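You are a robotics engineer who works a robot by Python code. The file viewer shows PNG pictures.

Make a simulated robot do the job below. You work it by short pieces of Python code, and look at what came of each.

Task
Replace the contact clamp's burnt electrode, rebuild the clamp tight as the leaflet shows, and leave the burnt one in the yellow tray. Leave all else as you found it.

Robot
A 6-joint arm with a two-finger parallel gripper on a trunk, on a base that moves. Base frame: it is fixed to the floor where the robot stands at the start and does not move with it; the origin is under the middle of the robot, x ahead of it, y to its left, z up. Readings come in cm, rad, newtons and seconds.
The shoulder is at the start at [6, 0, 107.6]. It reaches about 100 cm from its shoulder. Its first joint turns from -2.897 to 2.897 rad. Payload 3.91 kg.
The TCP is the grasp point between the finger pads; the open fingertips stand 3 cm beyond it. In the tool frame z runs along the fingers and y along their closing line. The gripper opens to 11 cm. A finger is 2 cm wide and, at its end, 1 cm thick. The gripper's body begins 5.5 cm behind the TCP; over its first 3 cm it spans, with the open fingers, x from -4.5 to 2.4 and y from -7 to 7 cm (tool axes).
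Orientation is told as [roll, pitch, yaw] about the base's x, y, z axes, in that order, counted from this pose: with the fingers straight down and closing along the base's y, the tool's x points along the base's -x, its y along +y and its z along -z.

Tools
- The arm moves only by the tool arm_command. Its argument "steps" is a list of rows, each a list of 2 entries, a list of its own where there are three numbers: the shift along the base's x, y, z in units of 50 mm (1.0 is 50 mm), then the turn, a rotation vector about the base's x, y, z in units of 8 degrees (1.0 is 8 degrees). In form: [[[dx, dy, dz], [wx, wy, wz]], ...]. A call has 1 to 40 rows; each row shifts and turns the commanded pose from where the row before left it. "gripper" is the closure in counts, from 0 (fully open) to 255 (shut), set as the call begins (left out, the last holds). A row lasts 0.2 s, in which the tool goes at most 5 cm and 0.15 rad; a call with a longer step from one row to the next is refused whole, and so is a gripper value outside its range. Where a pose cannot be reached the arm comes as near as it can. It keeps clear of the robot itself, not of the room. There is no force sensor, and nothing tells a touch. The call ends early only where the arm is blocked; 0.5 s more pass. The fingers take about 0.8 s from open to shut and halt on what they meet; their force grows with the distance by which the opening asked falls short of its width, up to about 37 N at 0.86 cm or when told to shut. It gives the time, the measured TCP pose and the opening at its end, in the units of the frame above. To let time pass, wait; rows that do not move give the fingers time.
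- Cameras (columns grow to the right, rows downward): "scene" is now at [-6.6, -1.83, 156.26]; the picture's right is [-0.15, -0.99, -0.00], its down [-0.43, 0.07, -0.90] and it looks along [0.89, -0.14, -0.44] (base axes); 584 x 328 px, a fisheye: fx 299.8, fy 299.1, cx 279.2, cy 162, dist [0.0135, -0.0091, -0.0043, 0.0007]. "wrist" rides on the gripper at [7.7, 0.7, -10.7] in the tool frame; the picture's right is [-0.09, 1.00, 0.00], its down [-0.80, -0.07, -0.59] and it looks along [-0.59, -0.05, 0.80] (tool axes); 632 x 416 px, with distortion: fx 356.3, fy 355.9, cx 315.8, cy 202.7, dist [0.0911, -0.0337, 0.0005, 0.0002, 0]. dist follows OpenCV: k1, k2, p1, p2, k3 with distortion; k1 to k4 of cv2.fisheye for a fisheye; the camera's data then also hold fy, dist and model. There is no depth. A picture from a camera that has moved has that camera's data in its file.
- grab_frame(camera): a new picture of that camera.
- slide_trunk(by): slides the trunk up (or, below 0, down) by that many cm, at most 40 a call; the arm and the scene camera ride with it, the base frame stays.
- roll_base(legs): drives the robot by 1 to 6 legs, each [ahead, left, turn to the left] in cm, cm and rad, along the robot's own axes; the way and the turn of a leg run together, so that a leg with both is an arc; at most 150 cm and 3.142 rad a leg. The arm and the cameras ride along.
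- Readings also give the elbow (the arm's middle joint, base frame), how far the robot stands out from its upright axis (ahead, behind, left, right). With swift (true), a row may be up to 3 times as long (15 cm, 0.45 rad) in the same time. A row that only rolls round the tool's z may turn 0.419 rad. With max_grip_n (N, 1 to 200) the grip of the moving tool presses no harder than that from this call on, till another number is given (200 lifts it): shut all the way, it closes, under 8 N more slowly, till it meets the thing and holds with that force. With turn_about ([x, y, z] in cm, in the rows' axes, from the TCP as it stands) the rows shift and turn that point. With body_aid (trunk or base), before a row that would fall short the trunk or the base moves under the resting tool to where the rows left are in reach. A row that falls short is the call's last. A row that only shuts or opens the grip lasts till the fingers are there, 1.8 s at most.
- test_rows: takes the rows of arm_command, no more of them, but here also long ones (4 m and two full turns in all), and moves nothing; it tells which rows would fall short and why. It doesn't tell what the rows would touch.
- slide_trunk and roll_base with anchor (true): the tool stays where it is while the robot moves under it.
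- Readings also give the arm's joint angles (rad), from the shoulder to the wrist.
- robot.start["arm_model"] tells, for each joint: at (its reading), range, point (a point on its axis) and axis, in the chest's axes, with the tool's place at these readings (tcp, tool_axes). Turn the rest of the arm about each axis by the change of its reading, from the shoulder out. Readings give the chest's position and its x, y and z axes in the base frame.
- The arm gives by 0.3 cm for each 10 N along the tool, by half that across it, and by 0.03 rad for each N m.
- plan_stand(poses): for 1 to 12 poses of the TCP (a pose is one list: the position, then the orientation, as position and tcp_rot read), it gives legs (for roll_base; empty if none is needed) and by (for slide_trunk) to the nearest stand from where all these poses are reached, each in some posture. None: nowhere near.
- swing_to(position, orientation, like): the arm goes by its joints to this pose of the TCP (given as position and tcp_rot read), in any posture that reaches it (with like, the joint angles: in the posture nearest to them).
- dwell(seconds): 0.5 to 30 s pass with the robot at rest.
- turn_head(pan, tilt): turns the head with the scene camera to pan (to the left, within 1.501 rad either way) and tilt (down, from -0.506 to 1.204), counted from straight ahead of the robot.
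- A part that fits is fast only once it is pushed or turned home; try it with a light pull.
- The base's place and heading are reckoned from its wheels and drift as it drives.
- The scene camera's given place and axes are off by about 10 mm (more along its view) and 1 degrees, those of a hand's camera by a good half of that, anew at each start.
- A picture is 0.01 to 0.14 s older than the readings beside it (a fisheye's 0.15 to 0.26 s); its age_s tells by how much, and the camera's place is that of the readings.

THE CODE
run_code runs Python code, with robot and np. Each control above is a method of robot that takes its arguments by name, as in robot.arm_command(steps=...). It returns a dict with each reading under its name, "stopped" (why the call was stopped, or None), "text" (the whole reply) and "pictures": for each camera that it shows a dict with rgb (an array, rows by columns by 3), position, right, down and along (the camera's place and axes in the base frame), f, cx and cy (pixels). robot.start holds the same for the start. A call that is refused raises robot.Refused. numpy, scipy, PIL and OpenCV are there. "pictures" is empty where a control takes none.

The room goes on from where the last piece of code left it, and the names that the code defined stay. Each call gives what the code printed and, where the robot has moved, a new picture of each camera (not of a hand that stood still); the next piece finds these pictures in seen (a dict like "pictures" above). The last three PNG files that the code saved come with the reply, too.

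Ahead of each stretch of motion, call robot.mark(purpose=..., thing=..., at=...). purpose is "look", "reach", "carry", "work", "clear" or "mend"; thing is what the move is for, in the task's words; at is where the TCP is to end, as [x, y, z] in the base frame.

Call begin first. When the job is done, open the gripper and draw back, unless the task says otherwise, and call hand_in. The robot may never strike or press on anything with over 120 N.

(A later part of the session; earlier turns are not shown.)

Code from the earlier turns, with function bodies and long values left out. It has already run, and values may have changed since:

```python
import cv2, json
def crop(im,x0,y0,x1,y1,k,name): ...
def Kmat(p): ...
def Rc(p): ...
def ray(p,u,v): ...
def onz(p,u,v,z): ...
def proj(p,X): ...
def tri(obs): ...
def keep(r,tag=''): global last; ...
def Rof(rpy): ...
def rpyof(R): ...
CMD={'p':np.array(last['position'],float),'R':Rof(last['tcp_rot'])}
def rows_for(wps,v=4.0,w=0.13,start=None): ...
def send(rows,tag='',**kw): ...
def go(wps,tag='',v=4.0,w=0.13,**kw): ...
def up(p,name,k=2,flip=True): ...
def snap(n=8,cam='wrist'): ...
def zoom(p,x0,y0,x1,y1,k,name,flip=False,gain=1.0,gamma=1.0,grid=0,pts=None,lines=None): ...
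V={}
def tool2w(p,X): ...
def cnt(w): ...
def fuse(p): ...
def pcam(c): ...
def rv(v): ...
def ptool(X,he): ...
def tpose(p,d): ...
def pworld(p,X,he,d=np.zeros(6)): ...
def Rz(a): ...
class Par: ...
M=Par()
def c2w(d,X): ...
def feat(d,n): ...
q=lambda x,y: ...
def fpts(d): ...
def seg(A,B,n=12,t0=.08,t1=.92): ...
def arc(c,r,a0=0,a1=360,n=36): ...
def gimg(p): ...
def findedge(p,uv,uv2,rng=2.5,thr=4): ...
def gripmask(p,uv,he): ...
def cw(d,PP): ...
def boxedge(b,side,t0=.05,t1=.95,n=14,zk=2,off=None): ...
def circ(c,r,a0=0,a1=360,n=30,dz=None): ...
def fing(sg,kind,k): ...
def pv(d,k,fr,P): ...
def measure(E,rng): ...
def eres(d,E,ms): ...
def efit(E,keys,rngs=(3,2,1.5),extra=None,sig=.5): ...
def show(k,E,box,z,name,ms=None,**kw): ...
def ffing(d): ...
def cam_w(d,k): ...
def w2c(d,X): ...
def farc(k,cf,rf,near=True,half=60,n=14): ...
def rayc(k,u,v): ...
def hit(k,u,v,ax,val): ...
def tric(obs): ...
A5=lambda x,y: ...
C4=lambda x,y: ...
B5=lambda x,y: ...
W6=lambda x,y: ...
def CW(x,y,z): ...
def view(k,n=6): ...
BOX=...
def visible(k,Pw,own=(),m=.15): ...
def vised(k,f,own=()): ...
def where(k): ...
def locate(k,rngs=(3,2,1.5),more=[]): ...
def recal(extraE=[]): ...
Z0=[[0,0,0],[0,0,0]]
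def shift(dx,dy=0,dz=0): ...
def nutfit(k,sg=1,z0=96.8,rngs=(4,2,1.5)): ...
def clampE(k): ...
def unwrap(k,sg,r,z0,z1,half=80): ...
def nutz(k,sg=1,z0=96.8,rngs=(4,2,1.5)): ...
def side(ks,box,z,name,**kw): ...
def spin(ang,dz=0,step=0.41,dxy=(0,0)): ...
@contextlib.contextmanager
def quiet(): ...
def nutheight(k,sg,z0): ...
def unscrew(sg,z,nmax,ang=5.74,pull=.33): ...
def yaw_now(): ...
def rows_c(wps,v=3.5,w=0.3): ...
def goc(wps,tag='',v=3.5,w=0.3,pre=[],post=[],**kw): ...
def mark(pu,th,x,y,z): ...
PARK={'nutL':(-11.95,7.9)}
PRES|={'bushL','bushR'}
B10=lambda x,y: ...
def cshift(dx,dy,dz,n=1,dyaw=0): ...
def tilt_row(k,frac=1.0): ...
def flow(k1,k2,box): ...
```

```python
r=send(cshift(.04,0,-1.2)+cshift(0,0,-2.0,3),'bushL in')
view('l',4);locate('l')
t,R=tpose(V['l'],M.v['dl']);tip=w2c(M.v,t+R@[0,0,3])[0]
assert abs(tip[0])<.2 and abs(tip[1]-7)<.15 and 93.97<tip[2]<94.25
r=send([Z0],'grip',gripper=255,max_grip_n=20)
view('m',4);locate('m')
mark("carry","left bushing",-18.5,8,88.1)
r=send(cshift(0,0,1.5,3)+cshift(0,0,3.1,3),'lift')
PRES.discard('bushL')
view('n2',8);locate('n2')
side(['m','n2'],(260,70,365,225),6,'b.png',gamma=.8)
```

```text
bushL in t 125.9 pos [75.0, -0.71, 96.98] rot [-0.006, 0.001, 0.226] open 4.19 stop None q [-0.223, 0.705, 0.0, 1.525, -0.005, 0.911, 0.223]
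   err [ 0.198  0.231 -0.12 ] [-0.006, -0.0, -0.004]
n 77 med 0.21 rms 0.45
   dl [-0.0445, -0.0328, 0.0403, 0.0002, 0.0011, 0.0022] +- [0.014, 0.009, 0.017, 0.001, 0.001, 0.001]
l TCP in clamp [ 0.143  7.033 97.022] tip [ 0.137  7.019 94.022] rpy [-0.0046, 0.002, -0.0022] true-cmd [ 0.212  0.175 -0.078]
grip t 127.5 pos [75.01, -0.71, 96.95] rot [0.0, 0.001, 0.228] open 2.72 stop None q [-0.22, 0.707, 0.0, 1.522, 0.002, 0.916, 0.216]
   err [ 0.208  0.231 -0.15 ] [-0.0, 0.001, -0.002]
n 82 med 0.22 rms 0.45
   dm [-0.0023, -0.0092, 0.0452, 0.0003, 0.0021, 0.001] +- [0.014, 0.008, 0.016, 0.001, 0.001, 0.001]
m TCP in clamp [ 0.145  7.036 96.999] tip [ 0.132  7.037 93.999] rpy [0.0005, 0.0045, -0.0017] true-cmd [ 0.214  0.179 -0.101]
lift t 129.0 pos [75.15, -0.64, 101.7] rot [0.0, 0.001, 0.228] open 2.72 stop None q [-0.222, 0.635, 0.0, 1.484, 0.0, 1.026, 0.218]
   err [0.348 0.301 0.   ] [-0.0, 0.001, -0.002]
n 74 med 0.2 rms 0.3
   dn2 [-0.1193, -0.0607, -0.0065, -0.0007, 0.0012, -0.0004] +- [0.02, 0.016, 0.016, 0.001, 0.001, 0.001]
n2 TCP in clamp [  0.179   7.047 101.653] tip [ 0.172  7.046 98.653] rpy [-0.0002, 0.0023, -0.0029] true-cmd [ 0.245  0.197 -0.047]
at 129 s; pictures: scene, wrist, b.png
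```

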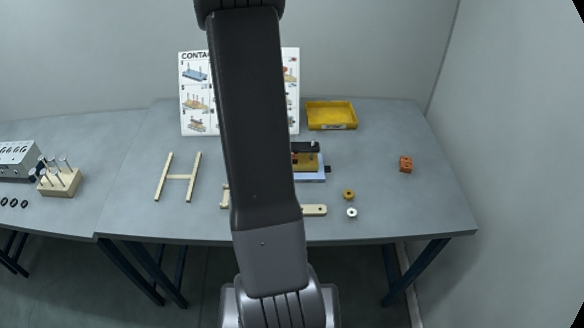

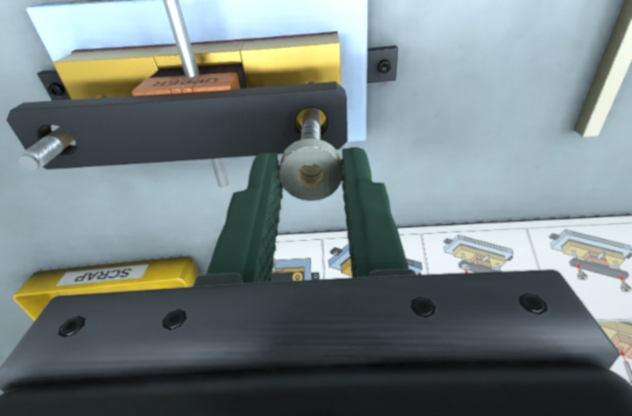

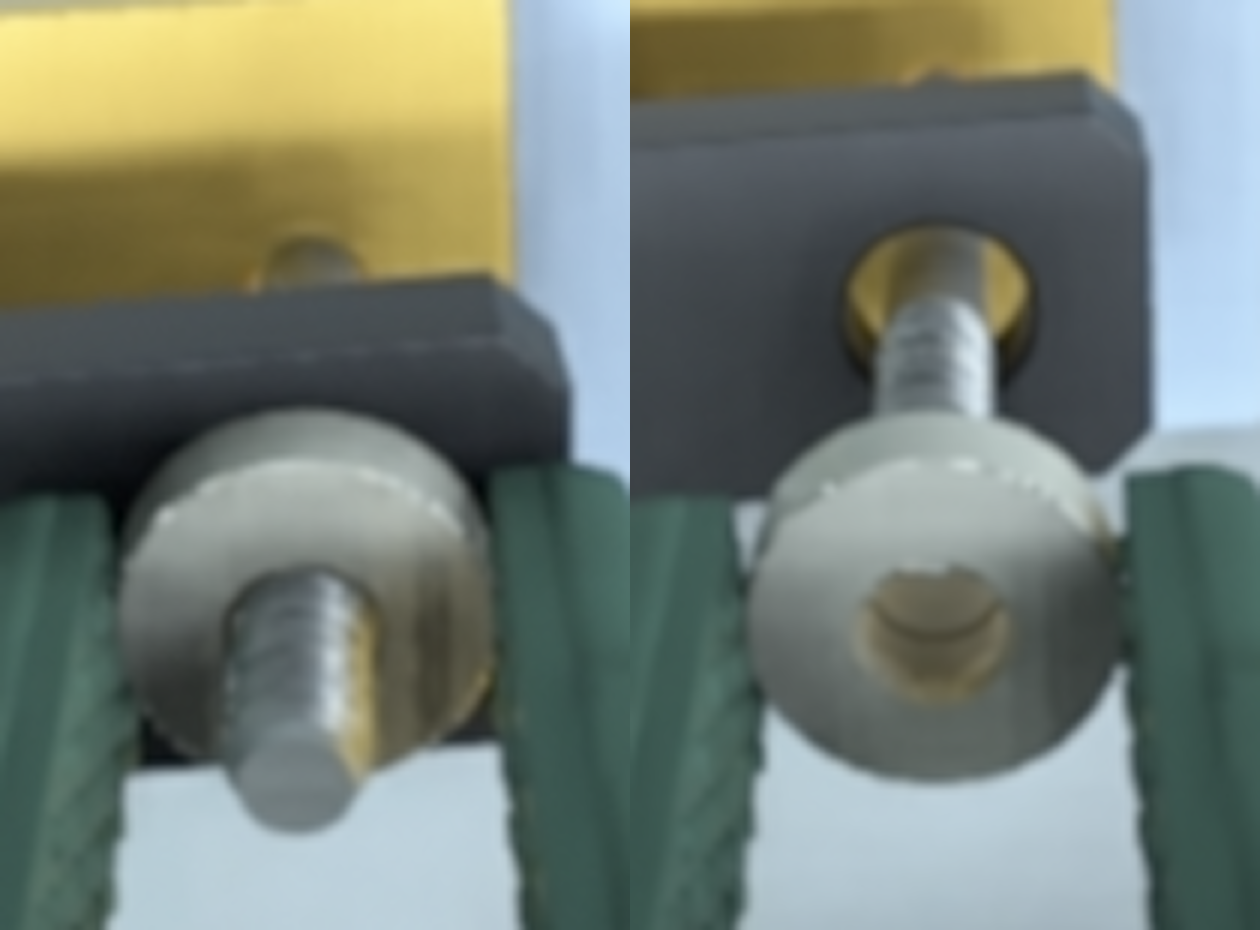

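```python
r=goc([(-7,7.5,102,0),(-16.5,8,96,0),(-18.5,8,90,0,3),(-18.5,8,88.1,0,0.5)],'bushL down',w=.148)
view('i');print(V['i']['pf']-CMD['p'])
assert V['i']['pf'][2]<88.3
PARK['bushL']=tuple(w2c(M.v,V['i']['pf'])[0][:2]-[.13,0])
mark("clear","left bushing",-18.5,8,92)
r=send([Z0],'release',gripper=cnt(4.2))
view('i3',4)
mark("reach","bridge",0,0,96)
r=goc([(-18.5,8,92,0.1,2.2),(-12,5,100,0.7),(-2,1,102,1.4),(0,0,100,np.pi/2,1.5)],'to bridge',w=.148)
view('p');E_,ms=locate('p');show('p',E_,(100,0,532,300),3,'a.png',ms);side(['i','i3'],(260,100,365,225),6,'b.png',gamma=.8)
```

```text
bushL down t 132.1 pos [56.8, -4.09, 88.18] rot [0.0, 0.001, 0.228] open 2.72 stop None q [-0.379, 0.682, 0.0, 2.107, 0.005, 0.356, 0.37]
   err [0.278 0.099 0.08 ] [-0.0, 0.001, -0.002]
   in clamp frame [-18.35    7.944  88.18 ]
[ 0.226  0.115 -0.005]
release t 132.8 pos [56.72, -4.0, 87.99] rot [0.0, 0.001, 0.228] open 4.21 stop None q [-0.377, 0.689, 0.0, 2.107, 0.005, 0.347, 0.368]
   err [ 0.198  0.189 -0.11 ] [-0.0, 0.001, -0.002]
to bridge t 136.1 pos [76.59, -7.69, 99.83] rot [0.002, 0.002, 1.8] open 4.21 stop None q [-0.08, 0.658, 0.0, 1.508, -0.002, 0.976, -1.496]
   err [ 0.233  0.076 -0.17 ] [-0.002, 0.001, -0.001]
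   in clamp frame [ 0.1   -0.068 99.83 ]
n 81 med 0.25 rms 0.4
   dp [0.0444, 0.0005, 0.0263, -0.0004, 0.0013, 0.0007] +- [0.011, 0.035, 0.024, 0.002, 0.001, 0.001]
p TCP in clamp [ 0.159 -0.127 99.833] tip [ 0.148 -0.132 96.833] rpy [0.0036, 0.0016, 1.5709] true-cmd [ 0.303  0.032 -0.167]
at 136 s; pictures: scene, wrist, a.png, b.png
```

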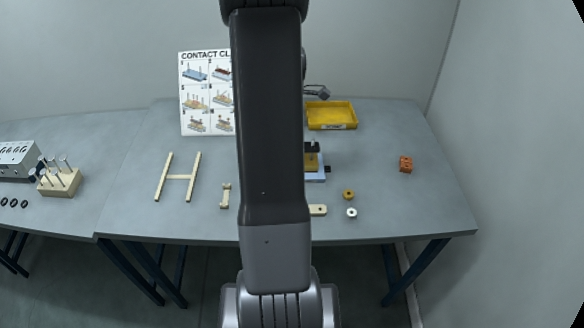

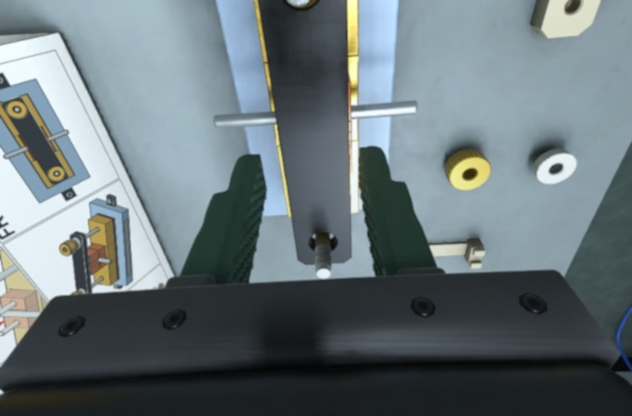

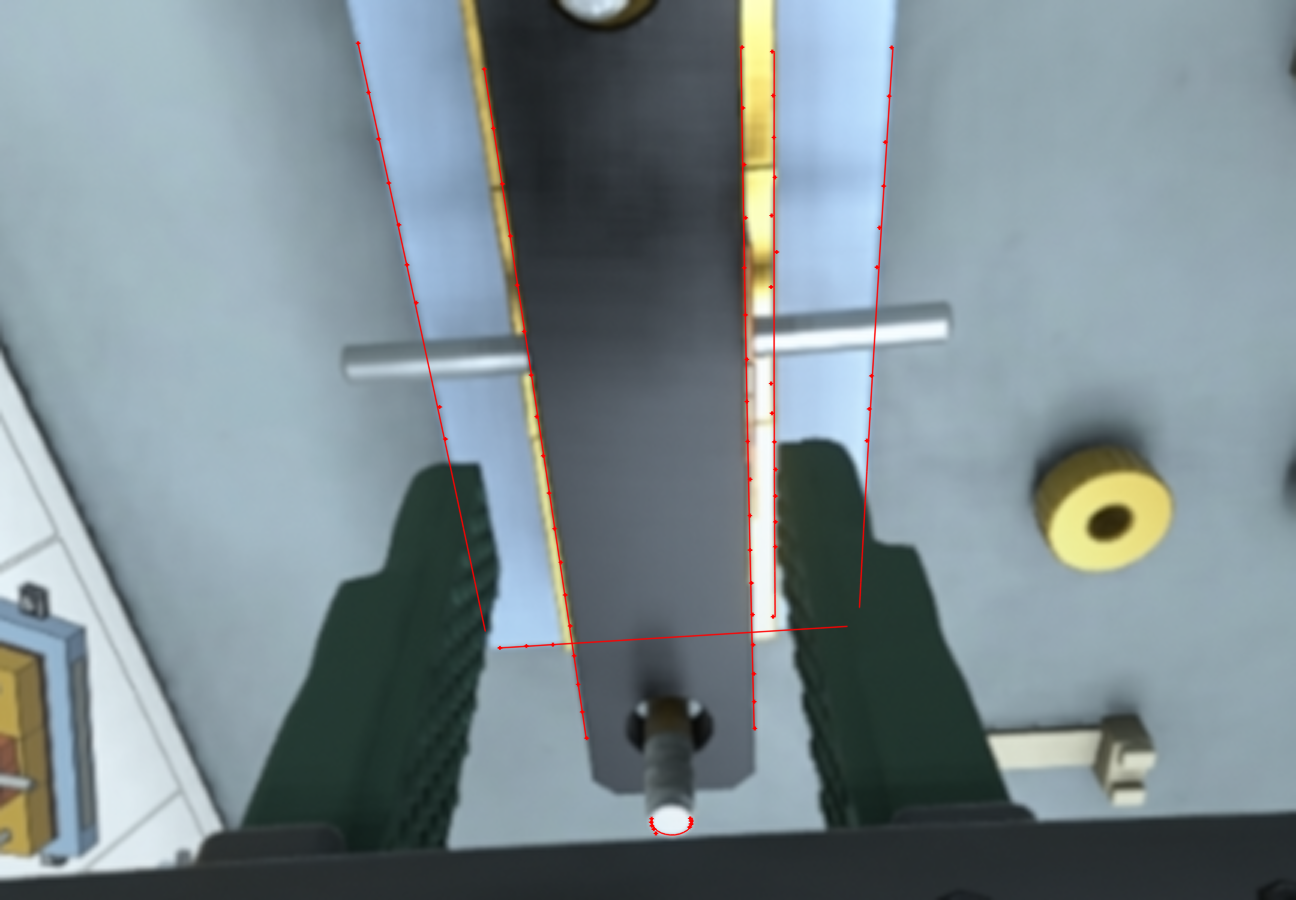

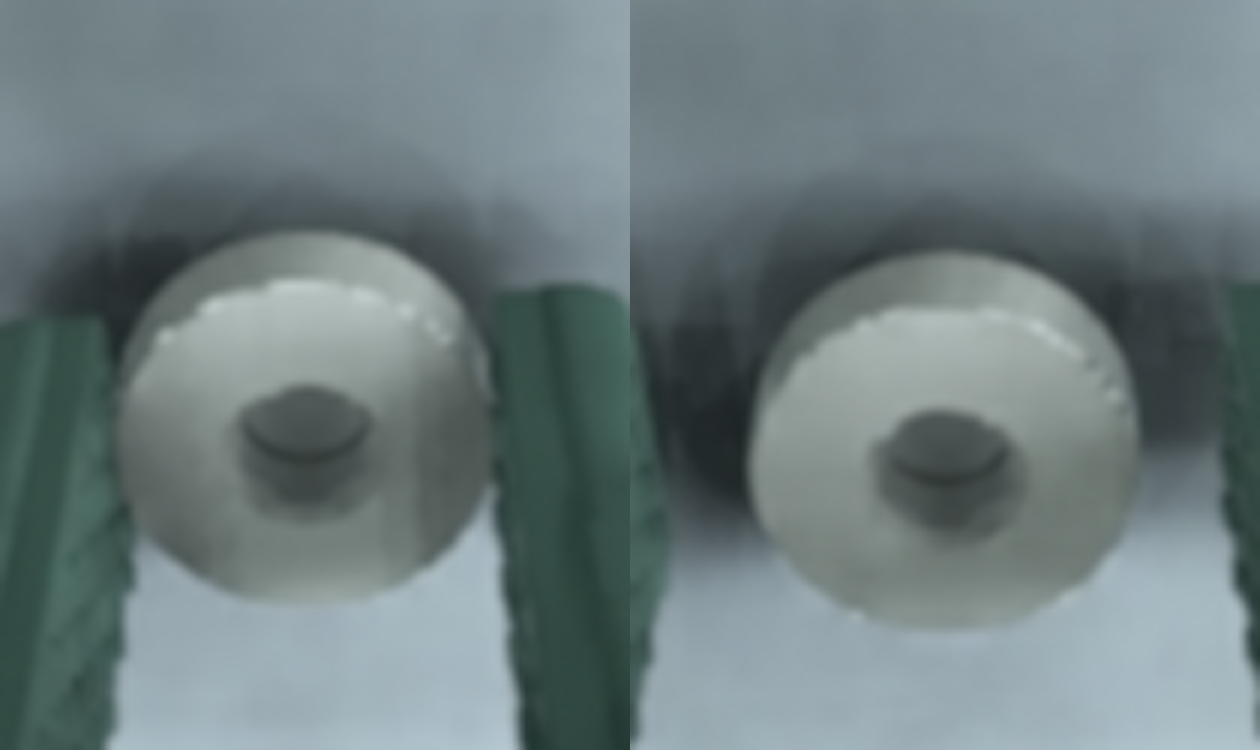

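```python
r=send(cshift(-.13,.1,-1.0)+cshift(0,0,-2.95,4),'bridge in',gripper=cnt(5.2))
view('q',4);locate('q')
```

```text
bridge in t 137.4 pos [76.61, -7.43, 95.97] rot [0.003, 0.002, 1.791] open 5.22 stop None q [-0.084, 0.721, 0.0, 1.538, -0.002, 0.885, -1.482]
   err [ 0.402  0.269 -0.08 ] [-0.003, 0.002, -0.01]
n 70 med 0.2 rms 0.44
   dq [-0.0186, -0.1051, 0.002, -0.0002, 0.0026, 0.0009] +- [0.008, 0.018, 0.019, 0.001, 0.001, 0.001]
q TCP in clamp [ 0.092  0.063 95.945] tip [ 0.074  0.061 92.945] rpy [0.0061, 0.0008, 1.5616] true-cmd [ 0.345  0.134 -0.105]
at 137 s; pictures: scene, wrist
```

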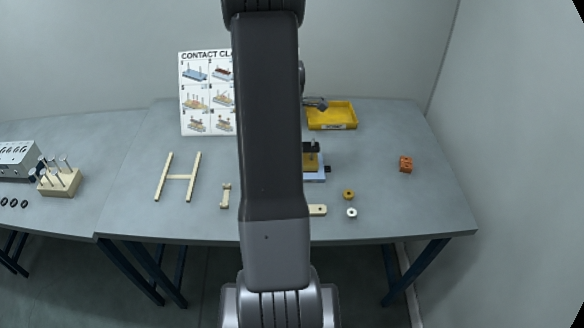

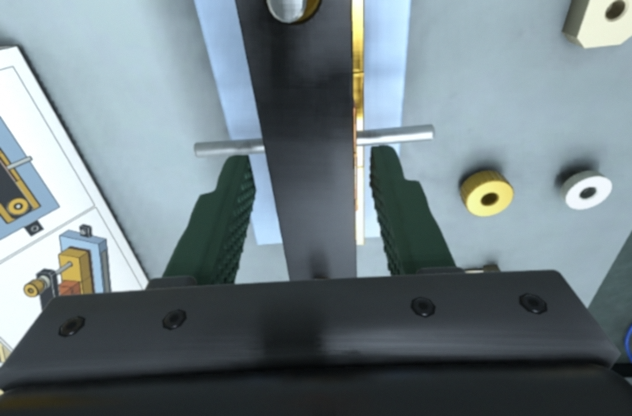

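```python
r=send([Z0],'grip',gripper=255,max_grip_n=200)
view('q2',4);locate('q2')
mark("carry","bridge",-8,33.5,88.5)
r=send(cshift(-.05,0,1.2,2)+cshift(0,0,4.0,4),'lift')
PRES.discard('bridge');BOX['held']=([-1.8,-9,97.8],[1.8,9,99.2]);PRES.add('held')
view('q3',4);locate('q3');PRES.discard('held')
assert abs(r['opening']-3.5)<.2
r=goc([(-5,20,101.3,np.pi/2),(-8,32,96,np.pi/2)],'over H',w=.148)
view('r');up(V['q3'],'a.png',flip=False);up(V['r'],'b.png',flip=False)
```

```text
grip t 138.5 pos [76.51, -7.5, 95.86] rot [-0.001, 0.001, 1.795] open 3.95 stop None q [-0.084, 0.719, 0.0, 1.543, -0.003, 0.878, -1.485]
   err [ 0.302  0.199 -0.19 ] [-0.001, -0.001, -0.006]
n 52 med 0.15 rms 0.36
   dq2 [-0.0767, -0.0418, 0.0205, -0.0006, 0.0011, 0.0017] +- [0.011, 0.043, 0.02, 0.002, 0.001, 0.001]
q2 TCP in clamp [-0.003  0.138 95.89 ] tip [-0.003  0.134 92.89 ] rpy [0.0002, 0.0014, 1.5674] true-cmd [ 0.235  0.186 -0.16 ]
lift t 140.2 pos [76.47, -7.37, 101.0] rot [0.002, 0.001, 1.794] open 3.58 stop None q [-0.086, 0.635, 0.0, 1.503, -0.002, 1.005, -1.484]
   err [ 0.311  0.34  -0.25 ] [-0.001, 0.002, -0.007]
n 22 med 0.11 rms 0.26
   dq3 [-0.0338, -0.0079, 0.0585, 0.0, 0.0009, 0.0006] +- [0.03, 0.049, 0.032, 0.002, 0.002, 0.002]
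q3 TCP in clamp [ -0.004   0.257 101.108] tip [-0.015  0.252 98.108] rpy [0.0037, 0.0016, 1.5655] true-cmd [ 0.256  0.313 -0.142]
over H t 142.6 pos [61.27, 22.0, 95.94] rot [0.002, 0.003, 1.794] open 3.58 stop None q [-0.749, 0.74, 0.0, 1.501, 0.0, 0.902, -0.824]
   err [-0.011  0.429 -0.06 ] [-0.003, 0.001, -0.007]
   in clamp frame [-8.057 32.33  95.94 ]
at 143 s; pictures: scene, wrist, a.png, b.png
```

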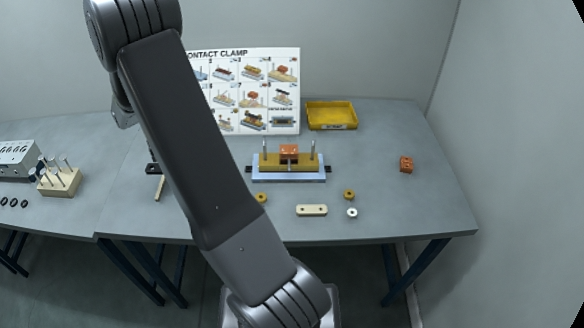

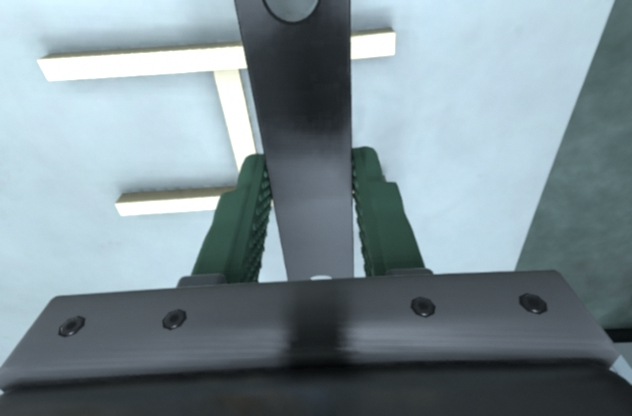

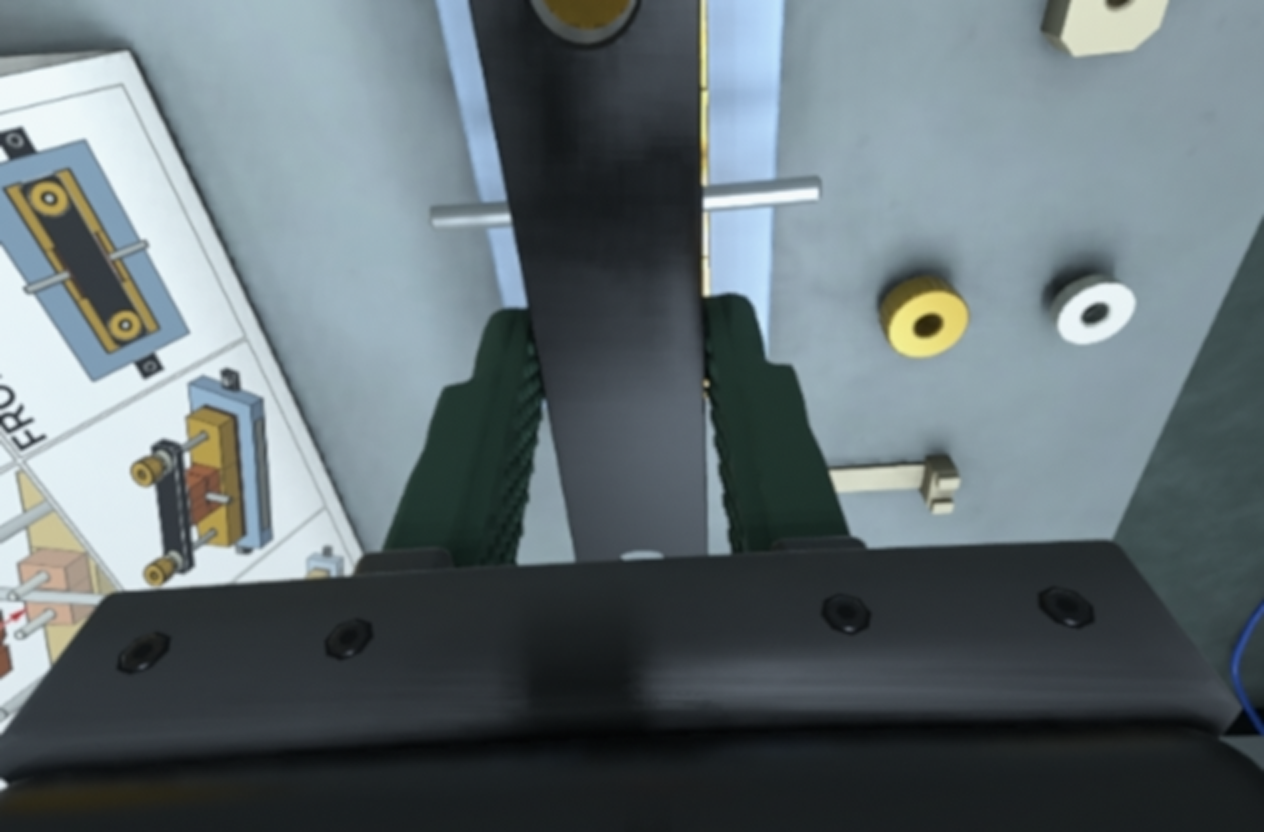

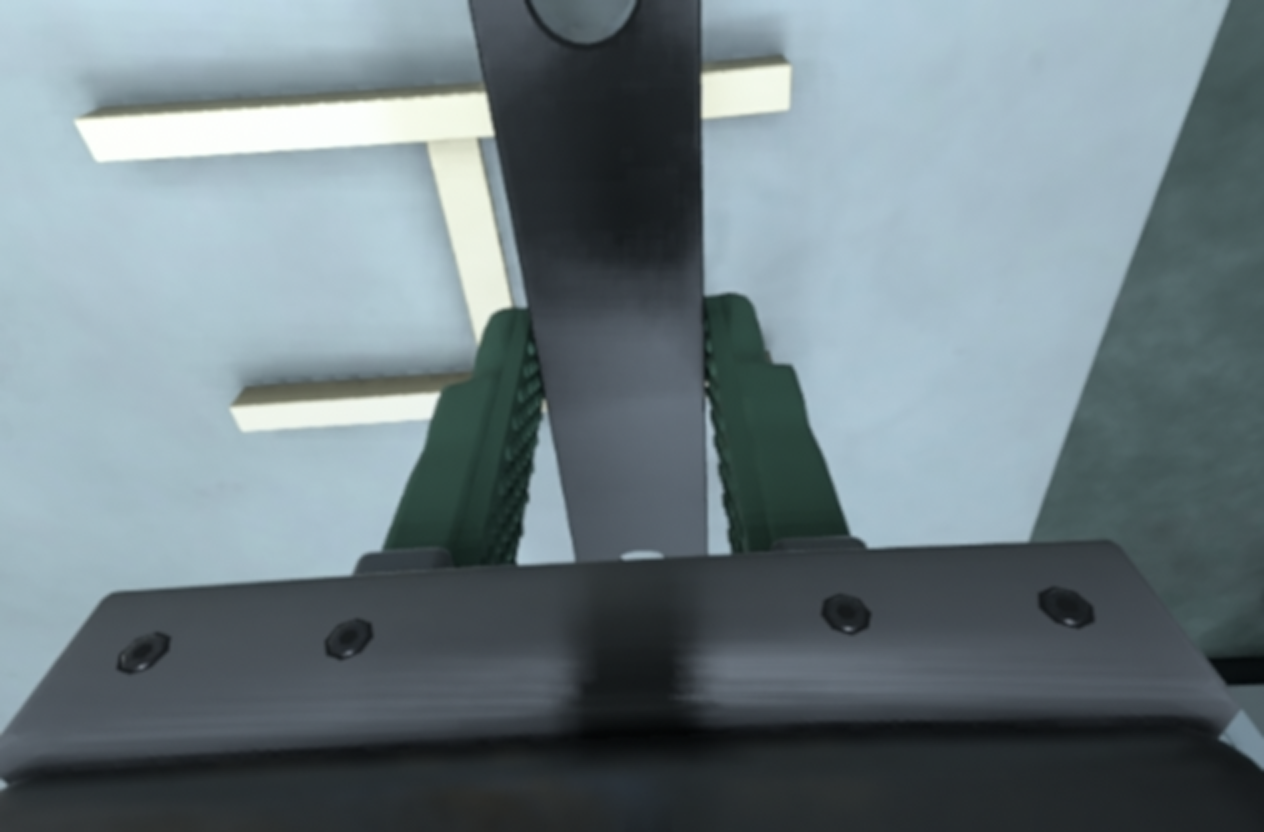

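```python
zoom(V['a'],530,110,600,170,10,'a.png',grid=10);zoom(V['r'],25,40,145,230,6,'b.png',grid=10)
side(['q','q2','q3'],(220,0,420,290),2.5,'c.png',gamma=.7)
```

```text
at 143 s; pictures: a.png, b.png, c.png
```

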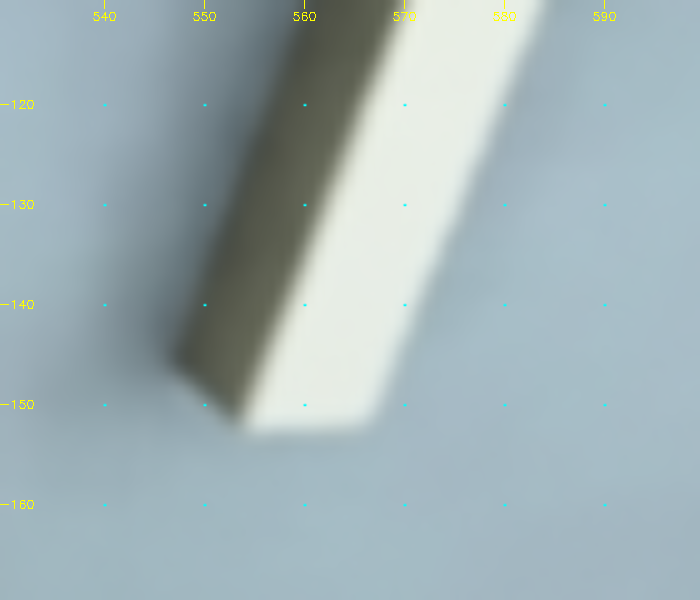

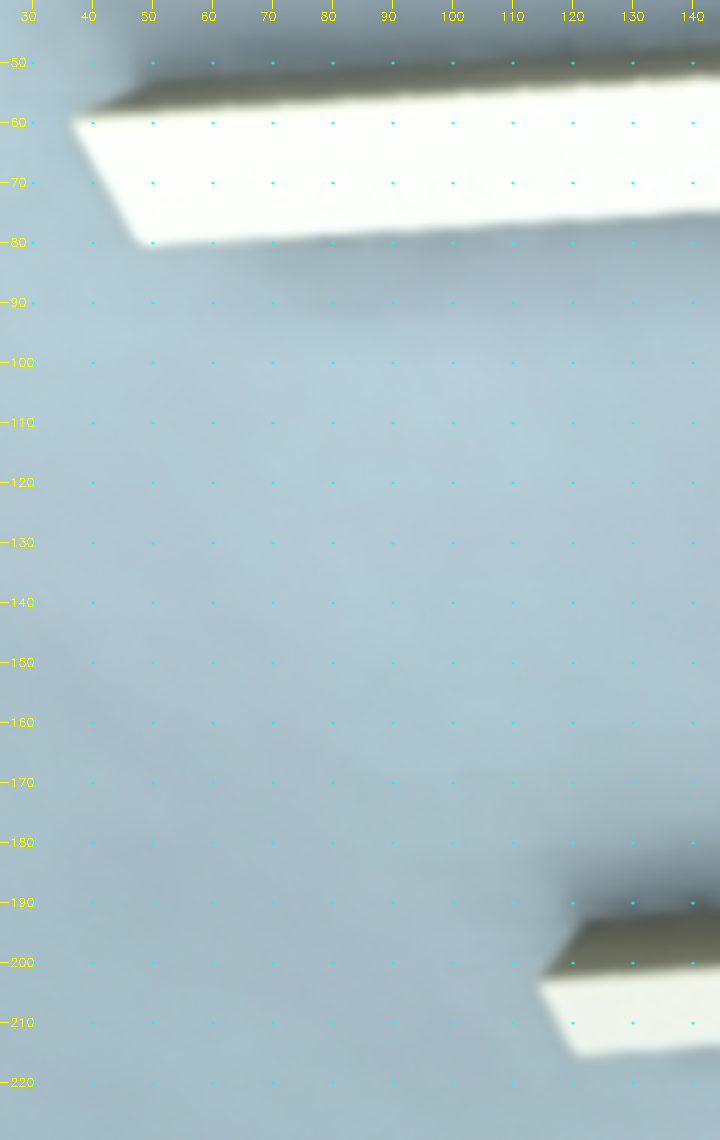

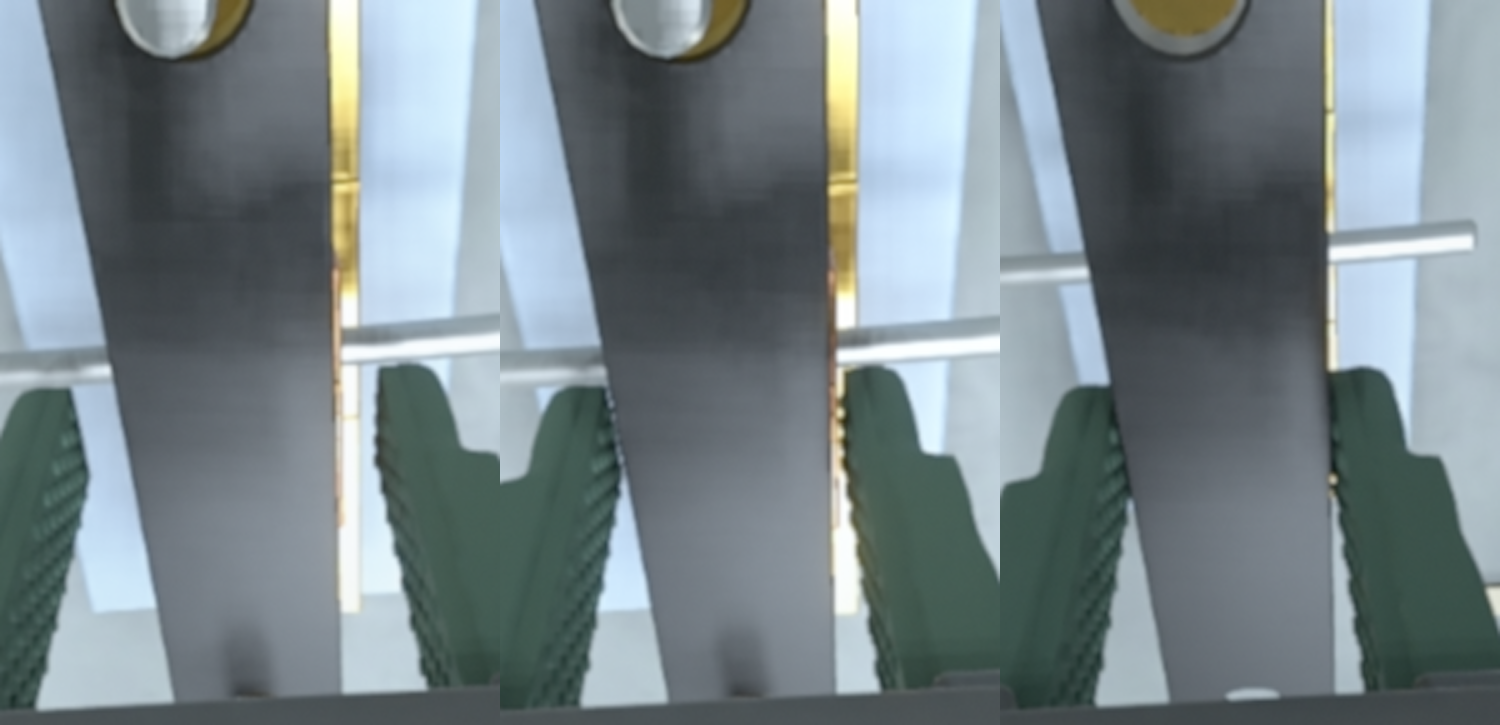

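```python
print(tric([('a',553.5,152.8),('r',36.3,59.3)]),tric([('a',566.5,152.2),('r',48.5,80.8)]),tric([('a',546.5,146),('r',48.5,53.5)]))
for uv in [(114.3,203.5),(121,215.6),(395,31),(395,54.5)]: print(hit('r',*uv,2,85.25))
print('cross',hit('r',215,71,2,84.6),hit('r',238,70,2,84.6))
# bridge pose in the tool frame: top-face centre (x,y,z), yaw, pitch
M.add('hb',[0,0,1.9,0,0],[.5,.5,.5,.02,.01]);M.add('rbh',.92,.1)
def hbT(d,PP):
    h=d['hb'];R=Rz(h[3])@rv([0,h[4],0]);return tuple(P@R.T+h[:3] for P in PP)
def bridgeE(k): 
    return [(k,'t',lambda d:hbT(d,seg([7,1.8,0],[1.8,1.8,0],14))),(k,'t',lambda d:hbT(d,seg([7,-1.8,0],[1.8,-1.8,0],14))),
     (k,'t',lambda d:hbT(d,seg([-2.5,1.8,0],[-5.8,1.8,0],8))),(k,'t',lambda d:hbT(d,seg([-2.5,-1.8,0],[-5.8,-1.8,0],8))),
     (k,'t',lambda d:hbT(d,arc([7,0,0],float(d['rbh']),110,250,14))),(k,'t',lambda d:hbT(d,arc([-7,0,0],float(d['rbh']),-25,25,5)))]
ms=efit(bridgeE('r'),['hb','rbh'],rngs=(4,2,1.5));show('r',bridgeE('r'),(220,0,420,290),4,'a.png',ms,gamma=.7)
```

```text
(array([ 7.149, 28.578, 85.085]), [[0.2, 0.5], [1.0, -0.4]]) (array([ 7.182, 29.79 , 85.033]), [[0.1, 0.3], [0.6, -0.3]]) (array([ 7.115, 28.549, 83.85 ]), [[0.3, 1.1], [2.0, -0.9]])
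[ 7.086 38.62  85.25 ]
[ 7.064 39.759 85.25 ]
[-12.899  28.532  85.25 ]
[-12.974  29.738  85.25 ]
cross [-2.375 29.971 84.6  ] [-3.755 30.01  84.6  ]
n 61 med 0.2 rms 0.29
   hb [-0.007, 0.0015, 2.009, -0.0022, -0.0009] +- [0.021, 0.005, 0.022, 0.001, 0.004]
   rbh 0.8296 +- 0.018
at 143 s; pictures: a.png
```

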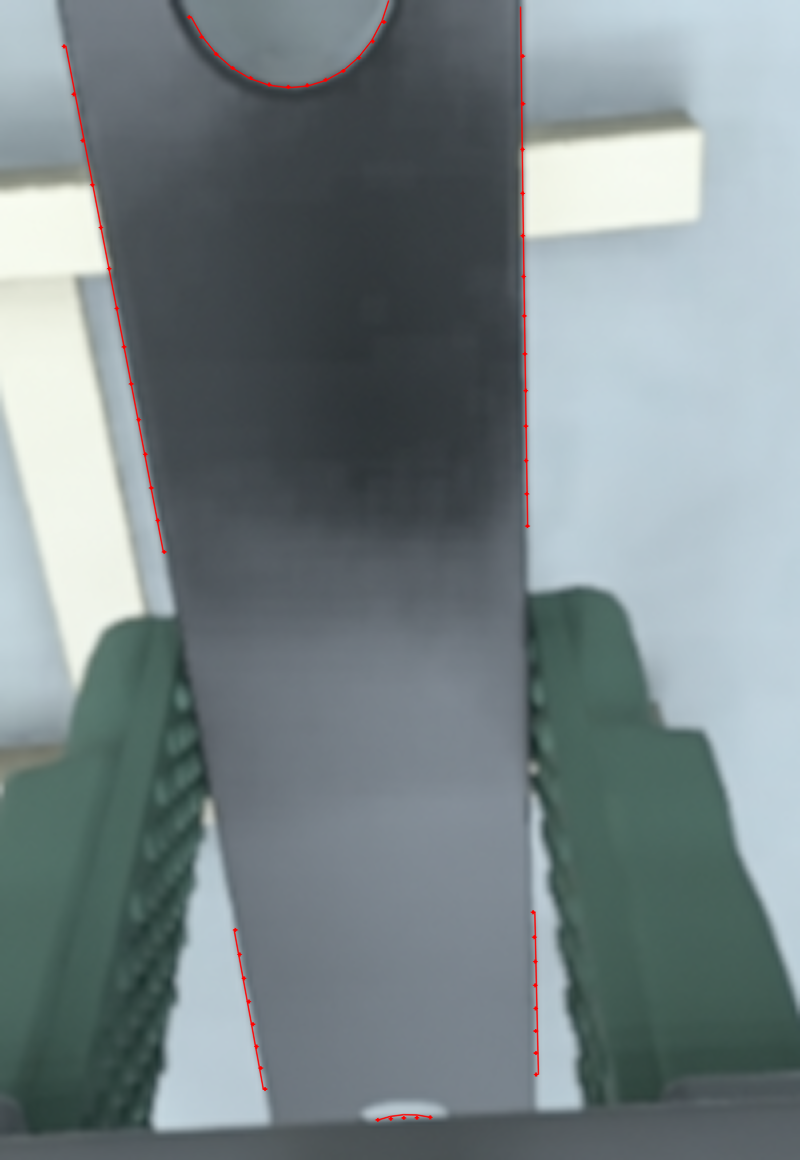

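```python
OFF=np.array([0.1,0.3,0.0])
r=goc([(-8.5,34.2,90.2,np.pi/2,2.5),(-8.5,34.2,88.15,np.pi/2,0.5)],'bridge down',w=.148)
view('s');print(V['s']['pf']-CMD['p'])
ms=efit(bridgeE('s'),['hb','rbh'],rngs=(4,2,1.5))
```

```text
bridge down t 144.5 pos [60.51, 23.76, 88.44] rot [0.001, -0.005, 1.796] open 3.58 stop None q [-0.78, 0.888, 0.0, 1.496, 0.005, 0.754, -0.796]
   err [0.197 0.34  0.29 ] [0.005, 0.002, -0.005]
   in clamp frame [-8.396 34.217 88.44 ]
[0.145 0.322 0.208]
n 59 med 0.16 rms 0.31
   hb [0.0143, 0.0018, 2.0019, -0.0012, -0.0057] +- [0.023, 0.005, 0.023, 0.001, 0.004]
   rbh 0.8292 +- 0.02
at 145 s; pictures: scene, wrist
```

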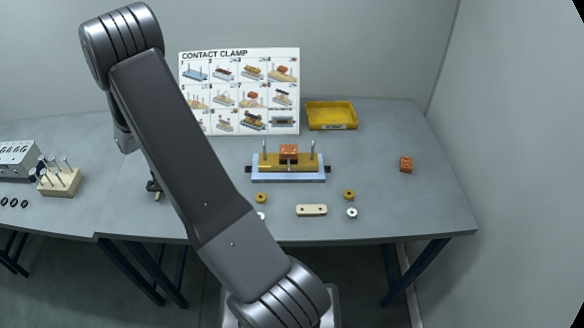

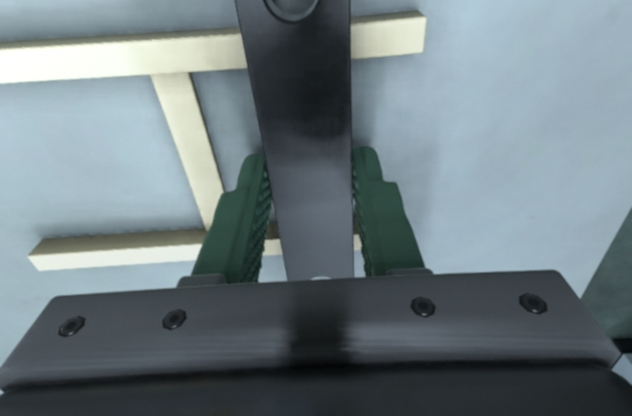

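```python
PARK['bridge']=tuple(w2c(M.v,V['s']['pf'])[0])
mark("clear","bridge",-8.5,34.2,93)
r=send([Z0],'release',gripper=cnt(5.0))
view('s2',4)
mark("reach","upper electrode",0,0,94)
OFF=np.array([0.2,0.1,0.0])
r=goc([(-8.5,34.2,93,1.45,2.4),(-7,20,102,0.8),(-3,3,102.5,0.1),(-1,0,100,0,1.5)],'to upper',w=.148,gripper=cnt(7.0))
view('t',8);E_,ms=locate('t');zoom(V['t'],160,0,470,230,4.5,'a.png',grid=20)
```

```text
release t 145.4 pos [60.52, 23.75, 87.88] rot [0.001, 0.005, 1.796] open 4.96 stop None q [-0.784, 0.899, 0.0, 1.494, -0.003, 0.752, -0.787]
   err [ 0.207  0.33  -0.27 ] [-0.005, -0.0, -0.005]
to upper t 149.1 pos [75.62, -7.92, 99.82] rot [0.0, 0.005, 0.225] open 6.98 stop None q [-0.08, 0.639, 0.0, 1.539, 0.0, 0.967, 0.08]
   err [ 0.317  0.054 -0.18 ] [-0.001, 0.005, -0.005]
   in clamp frame [-0.897 -0.071 99.82 ]
n 102 med 0.15 rms 0.3
   dt [-0.1058, -0.0307, 0.0161, -0.0012, -0.0001, 0.0008] +- [0.014, 0.016, 0.011, 0.001, 0.001, 0.001]
t TCP in clamp [-0.989 -0.061 99.867] tip [-1.003 -0.062 96.867] rpy [-0.0001, 0.0046, -0.005] true-cmd [ 0.225  0.043 -0.133]
at 149 s; pictures: scene, wrist, a.png
```

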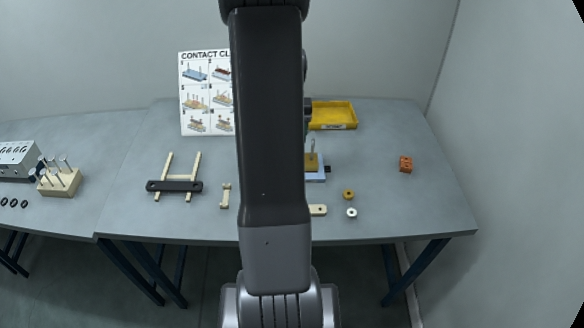

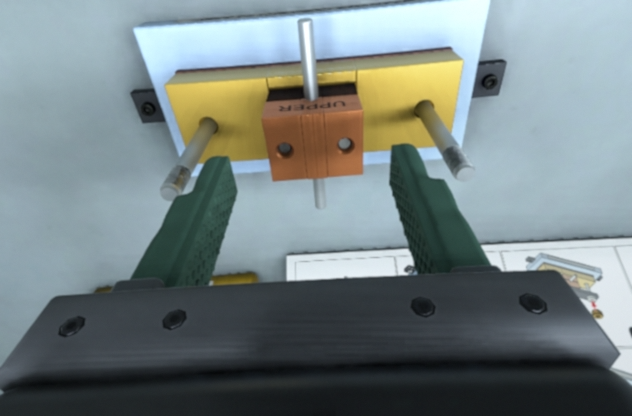

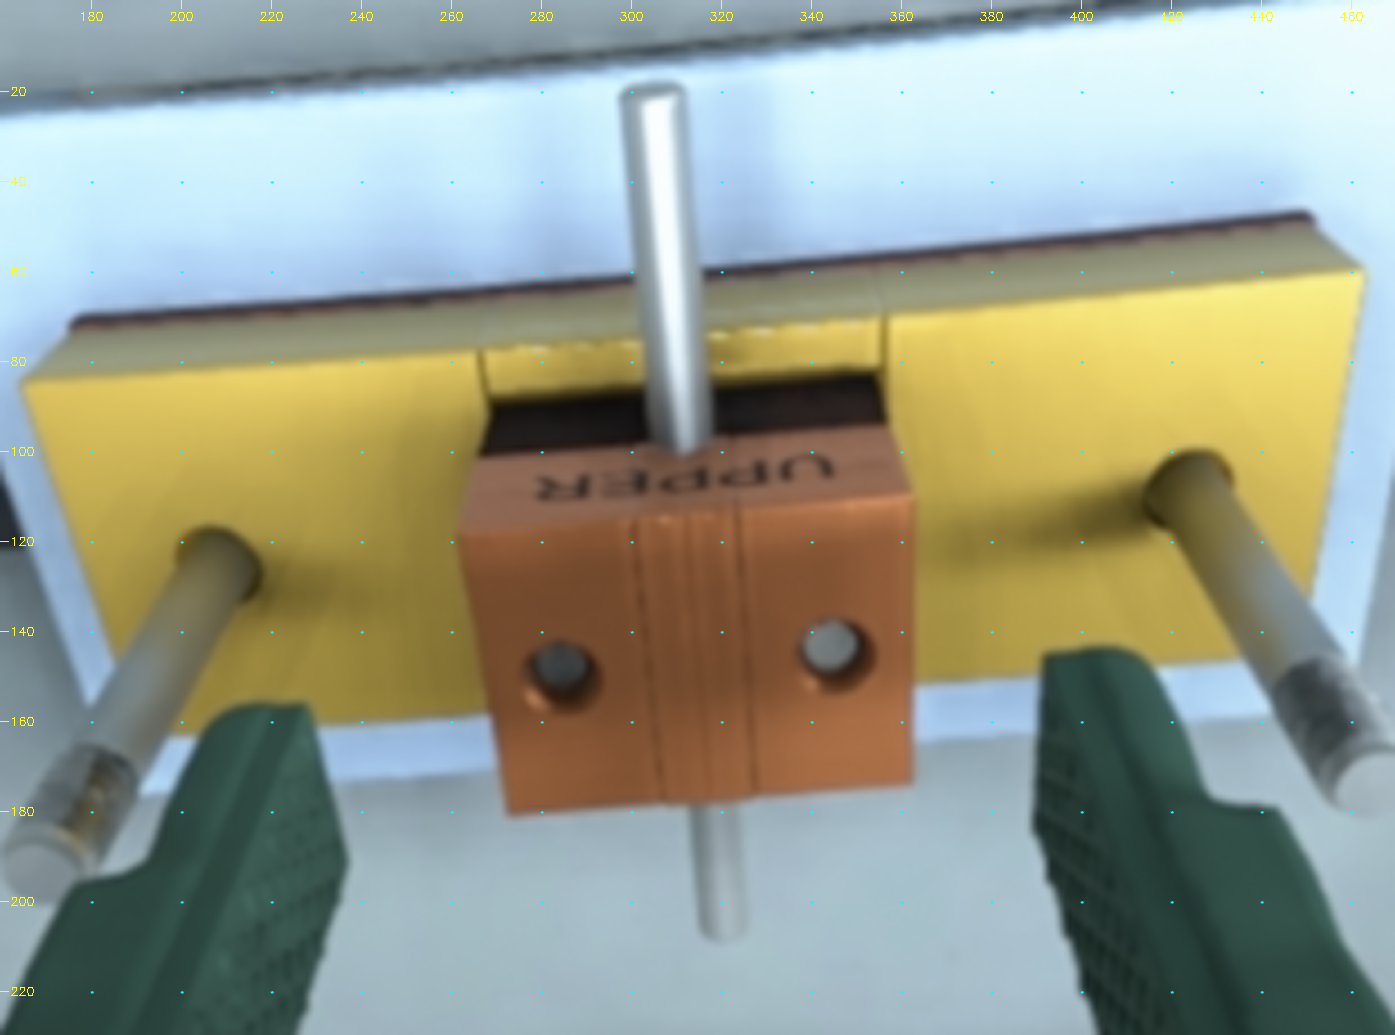

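```python
M.add('up',[0,0,92.9,0],[.03,.03,1,.01]);M.add('ue',[2,2.6]);M.add('py',1.7);M.add('rho',.5);M.add('zpin',92.4);M.add('rpin',.35);M.add('zlo',90.3)
def inb(d,key,PP):
    h=d[key];return cw(d,tuple(P@Rz(h[3]).T+h[:3] for P in PP))
def blockE(k,key,sides='FBLR',holes=True,fr='w'):
    def e(s_):
        def f(d):
            hx,hy=d['ue']
            A,B={'F':([-hx,hy,0],[-hx,-hy,0]),'B':([hx,hy,0],[hx,-hy,0]),'L':([-hx,hy,0],[hx,hy,0]),'R':([-hx,-hy,0],[hx,-hy,0])}[s_]
            return inb(d,key,seg(A,B,16,.06,.94))
        return (k,fr,f)
    E=[e(s_) for s_ in sides]
    if holes: E+=[(k,fr,lambda d,sg=sg:inb(d,key,arc([0,sg*d['py'],0],float(d['rho']),-100,100,12))) for sg in(1,-1)]
    return E
Eu=blockE('t','up')+blockE('k','up','F',False)+blockE('j','up','B',False)+blockE('d','up','B',False)+blockE('o','up','F',False)
ms=efit(Eu,['up','ue','py','rho'],rngs=(2.5,1.5))
Ep=[('t','w',farc('t',lambda d,sg=sg:np.array([0,sg*d['py'],d['zpin']]),lambda d:d['rpin'],False,80,10)) for sg in(1,-1)]
Ep+=[(k,'w',lambda d,sg=sg:cw(d,seg([sg*2,2.4,d['zlo']],[sg*2,.7,d['zlo']],8))) for k,sg in(('t',-1),('k',-1),('d',1),('j',1))]
ms2=efit(Ep,['zpin','rpin','zlo'],rngs=(2.5,1.5))
show('t',Eu+Ep,(250,70,380,195),9,'a.png',ms+ms2)
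```

```text
n 120 med 0.16 rms 0.47
   up [-0.0425, 0.0217, 92.9231, 0.0026] +- [0.004, 0.005, 0.013, 0.002]
   ue [1.9915, 2.6807] +- [0.005, 0.006]
   py 1.7022 +- 0.012
   rho 0.5102 +- 0.01
n 48 med 0.21 rms 0.27
   zpin 92.5472 +- 0.054
   rpin 0.3007 +- 0.02
   zlo 90.4889 +- 0.018
at 149 s; pictures: a.png
```

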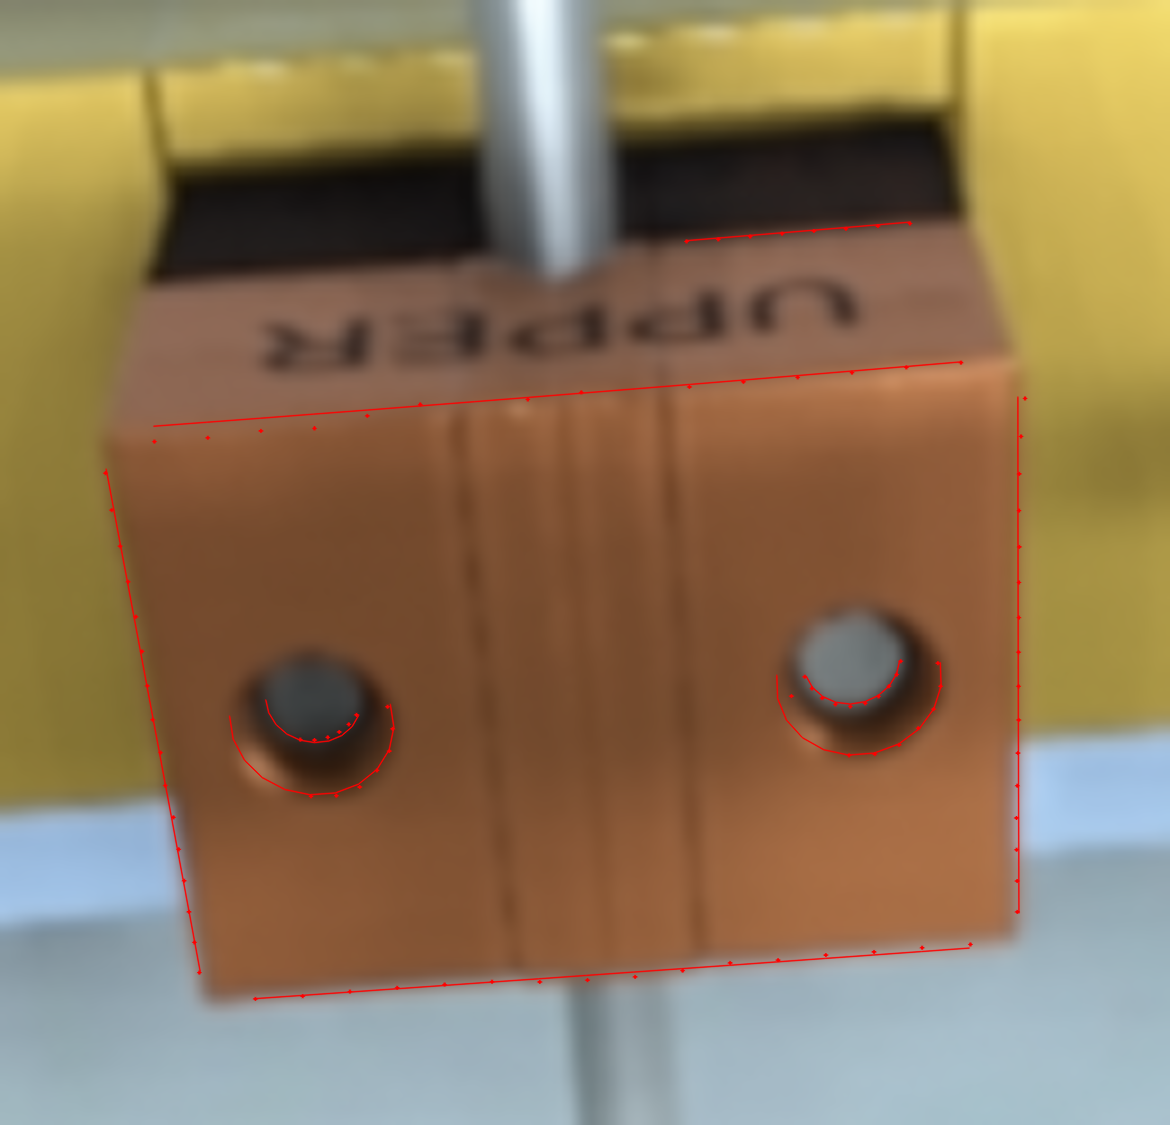

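```python
BOX['upper']=([-2,-2.7,90.5],[2,2.7,92.93]);BOX['bridge']=([-1.8,-9,92.93],[1.8,9,93.95])
r=send(cshift(.93,.03,-2.0,2)+cshift(0,0,-3.9,4),'upper in',gripper=cnt(6.6))
view('u',4);locate('u')
```

```text
upper in t 150.7 pos [76.45, -7.6, 94.07] rot [-0.001, 0.0, 0.226] open 6.58 stop None q [-0.082, 0.754, 0.0, 1.55, 0.0, 0.836, 0.082]
   err [ 0.248  0.133 -0.03 ] [-0.001, -0.0, -0.004]
n 109 med 0.16 rms 0.26
   du [-0.0153, 0.0325, -0.0331, 0.0006, -0.0015, -0.0006] +- [0.005, 0.005, 0.005, 0.001, 0.001, 0.001]
u TCP in clamp [-0.012  0.063 93.978] tip [-0.005  0.061 90.978] rpy [-0.0006, -0.0021, -0.0052] true-cmd [ 0.249  0.145 -0.122]
at 151 s; pictures: scene, wrist
```

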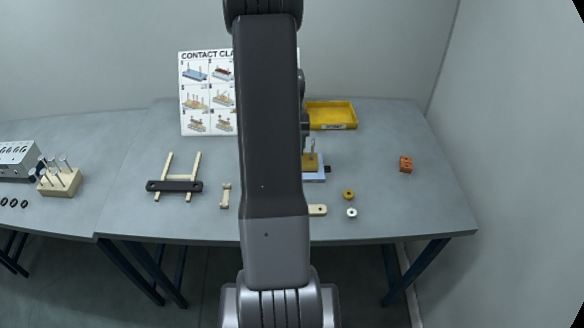

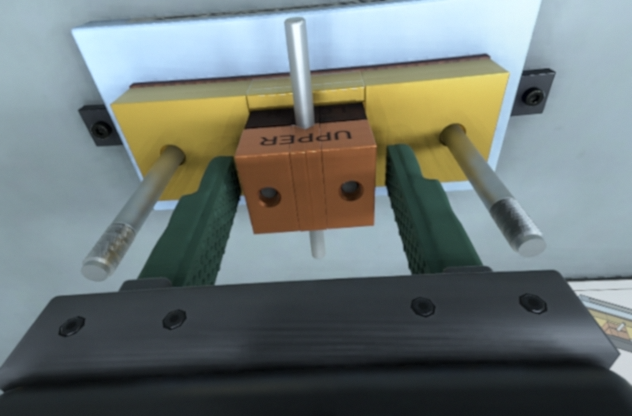

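```python
r=send([Z0],'grip',gripper=255)
view('u2',4);locate('u2')
mark("carry","upper electrode",-1,-21,87.7)
r=send(cshift(0,0,2.4,5)+cshift(0,0,4.6,3),'lift')
PRES.discard('upper');BOX['held']=([-2,-2.7,97.4],[2,2.7,100]);PRES.add('held')
view('u3',8);locate('u3');PRES.discard('held')
zoom(V['u3'],210,0,410,250,5,'a.png',grid=20)
```

```text
grip t 152.0 pos [76.44, -7.63, 94.11] rot [-0.003, 0.002, 0.227] open 5.39 stop None q [-0.082, 0.754, 0.0, 1.548, -0.002, 0.84, 0.082]
   err [0.238 0.103 0.01 ] [-0.003, 0.001, -0.003]
n 112 med 0.14 rms 0.25
   du2 [-0.0481, 0.0318, -0.0538, 0.0008, -0.0014, -0.0] +- [0.005, 0.006, 0.005, 0.001, 0.001, 0.001]
u2 TCP in clamp [-0.02   0.039 94.02 ] tip [-0.023  0.034 91.02 ] rpy [-0.0019, 0.0009, -0.0027] true-cmd [ 0.246  0.12  -0.08 ]
lift t 154.1 pos [76.55, -7.54, 100.95] rot [-0.002, 0.005, 0.226] open 5.39 stop None q [-0.084, 0.639, 0.0, 1.501, -0.002, 1.005, 0.082]
   err [ 0.348  0.193 -0.15 ] [-0.003, 0.004, -0.004]
n 91 med 0.1 rms 0.17
   du3 [-0.0821, -0.0429, 0.0279, -0.0005, -0.0002, 0.0007] +- [0.013, 0.012, 0.011, 0.001, 0.001, 0.001]
u3 TCP in clamp [  0.015   0.075 100.995] tip [ 0.003  0.071 97.995] rpy [-0.0016, 0.0042, -0.0037] true-cmd [ 0.273  0.164 -0.105]
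at 154 s; pictures: scene, wrist, a.png
```

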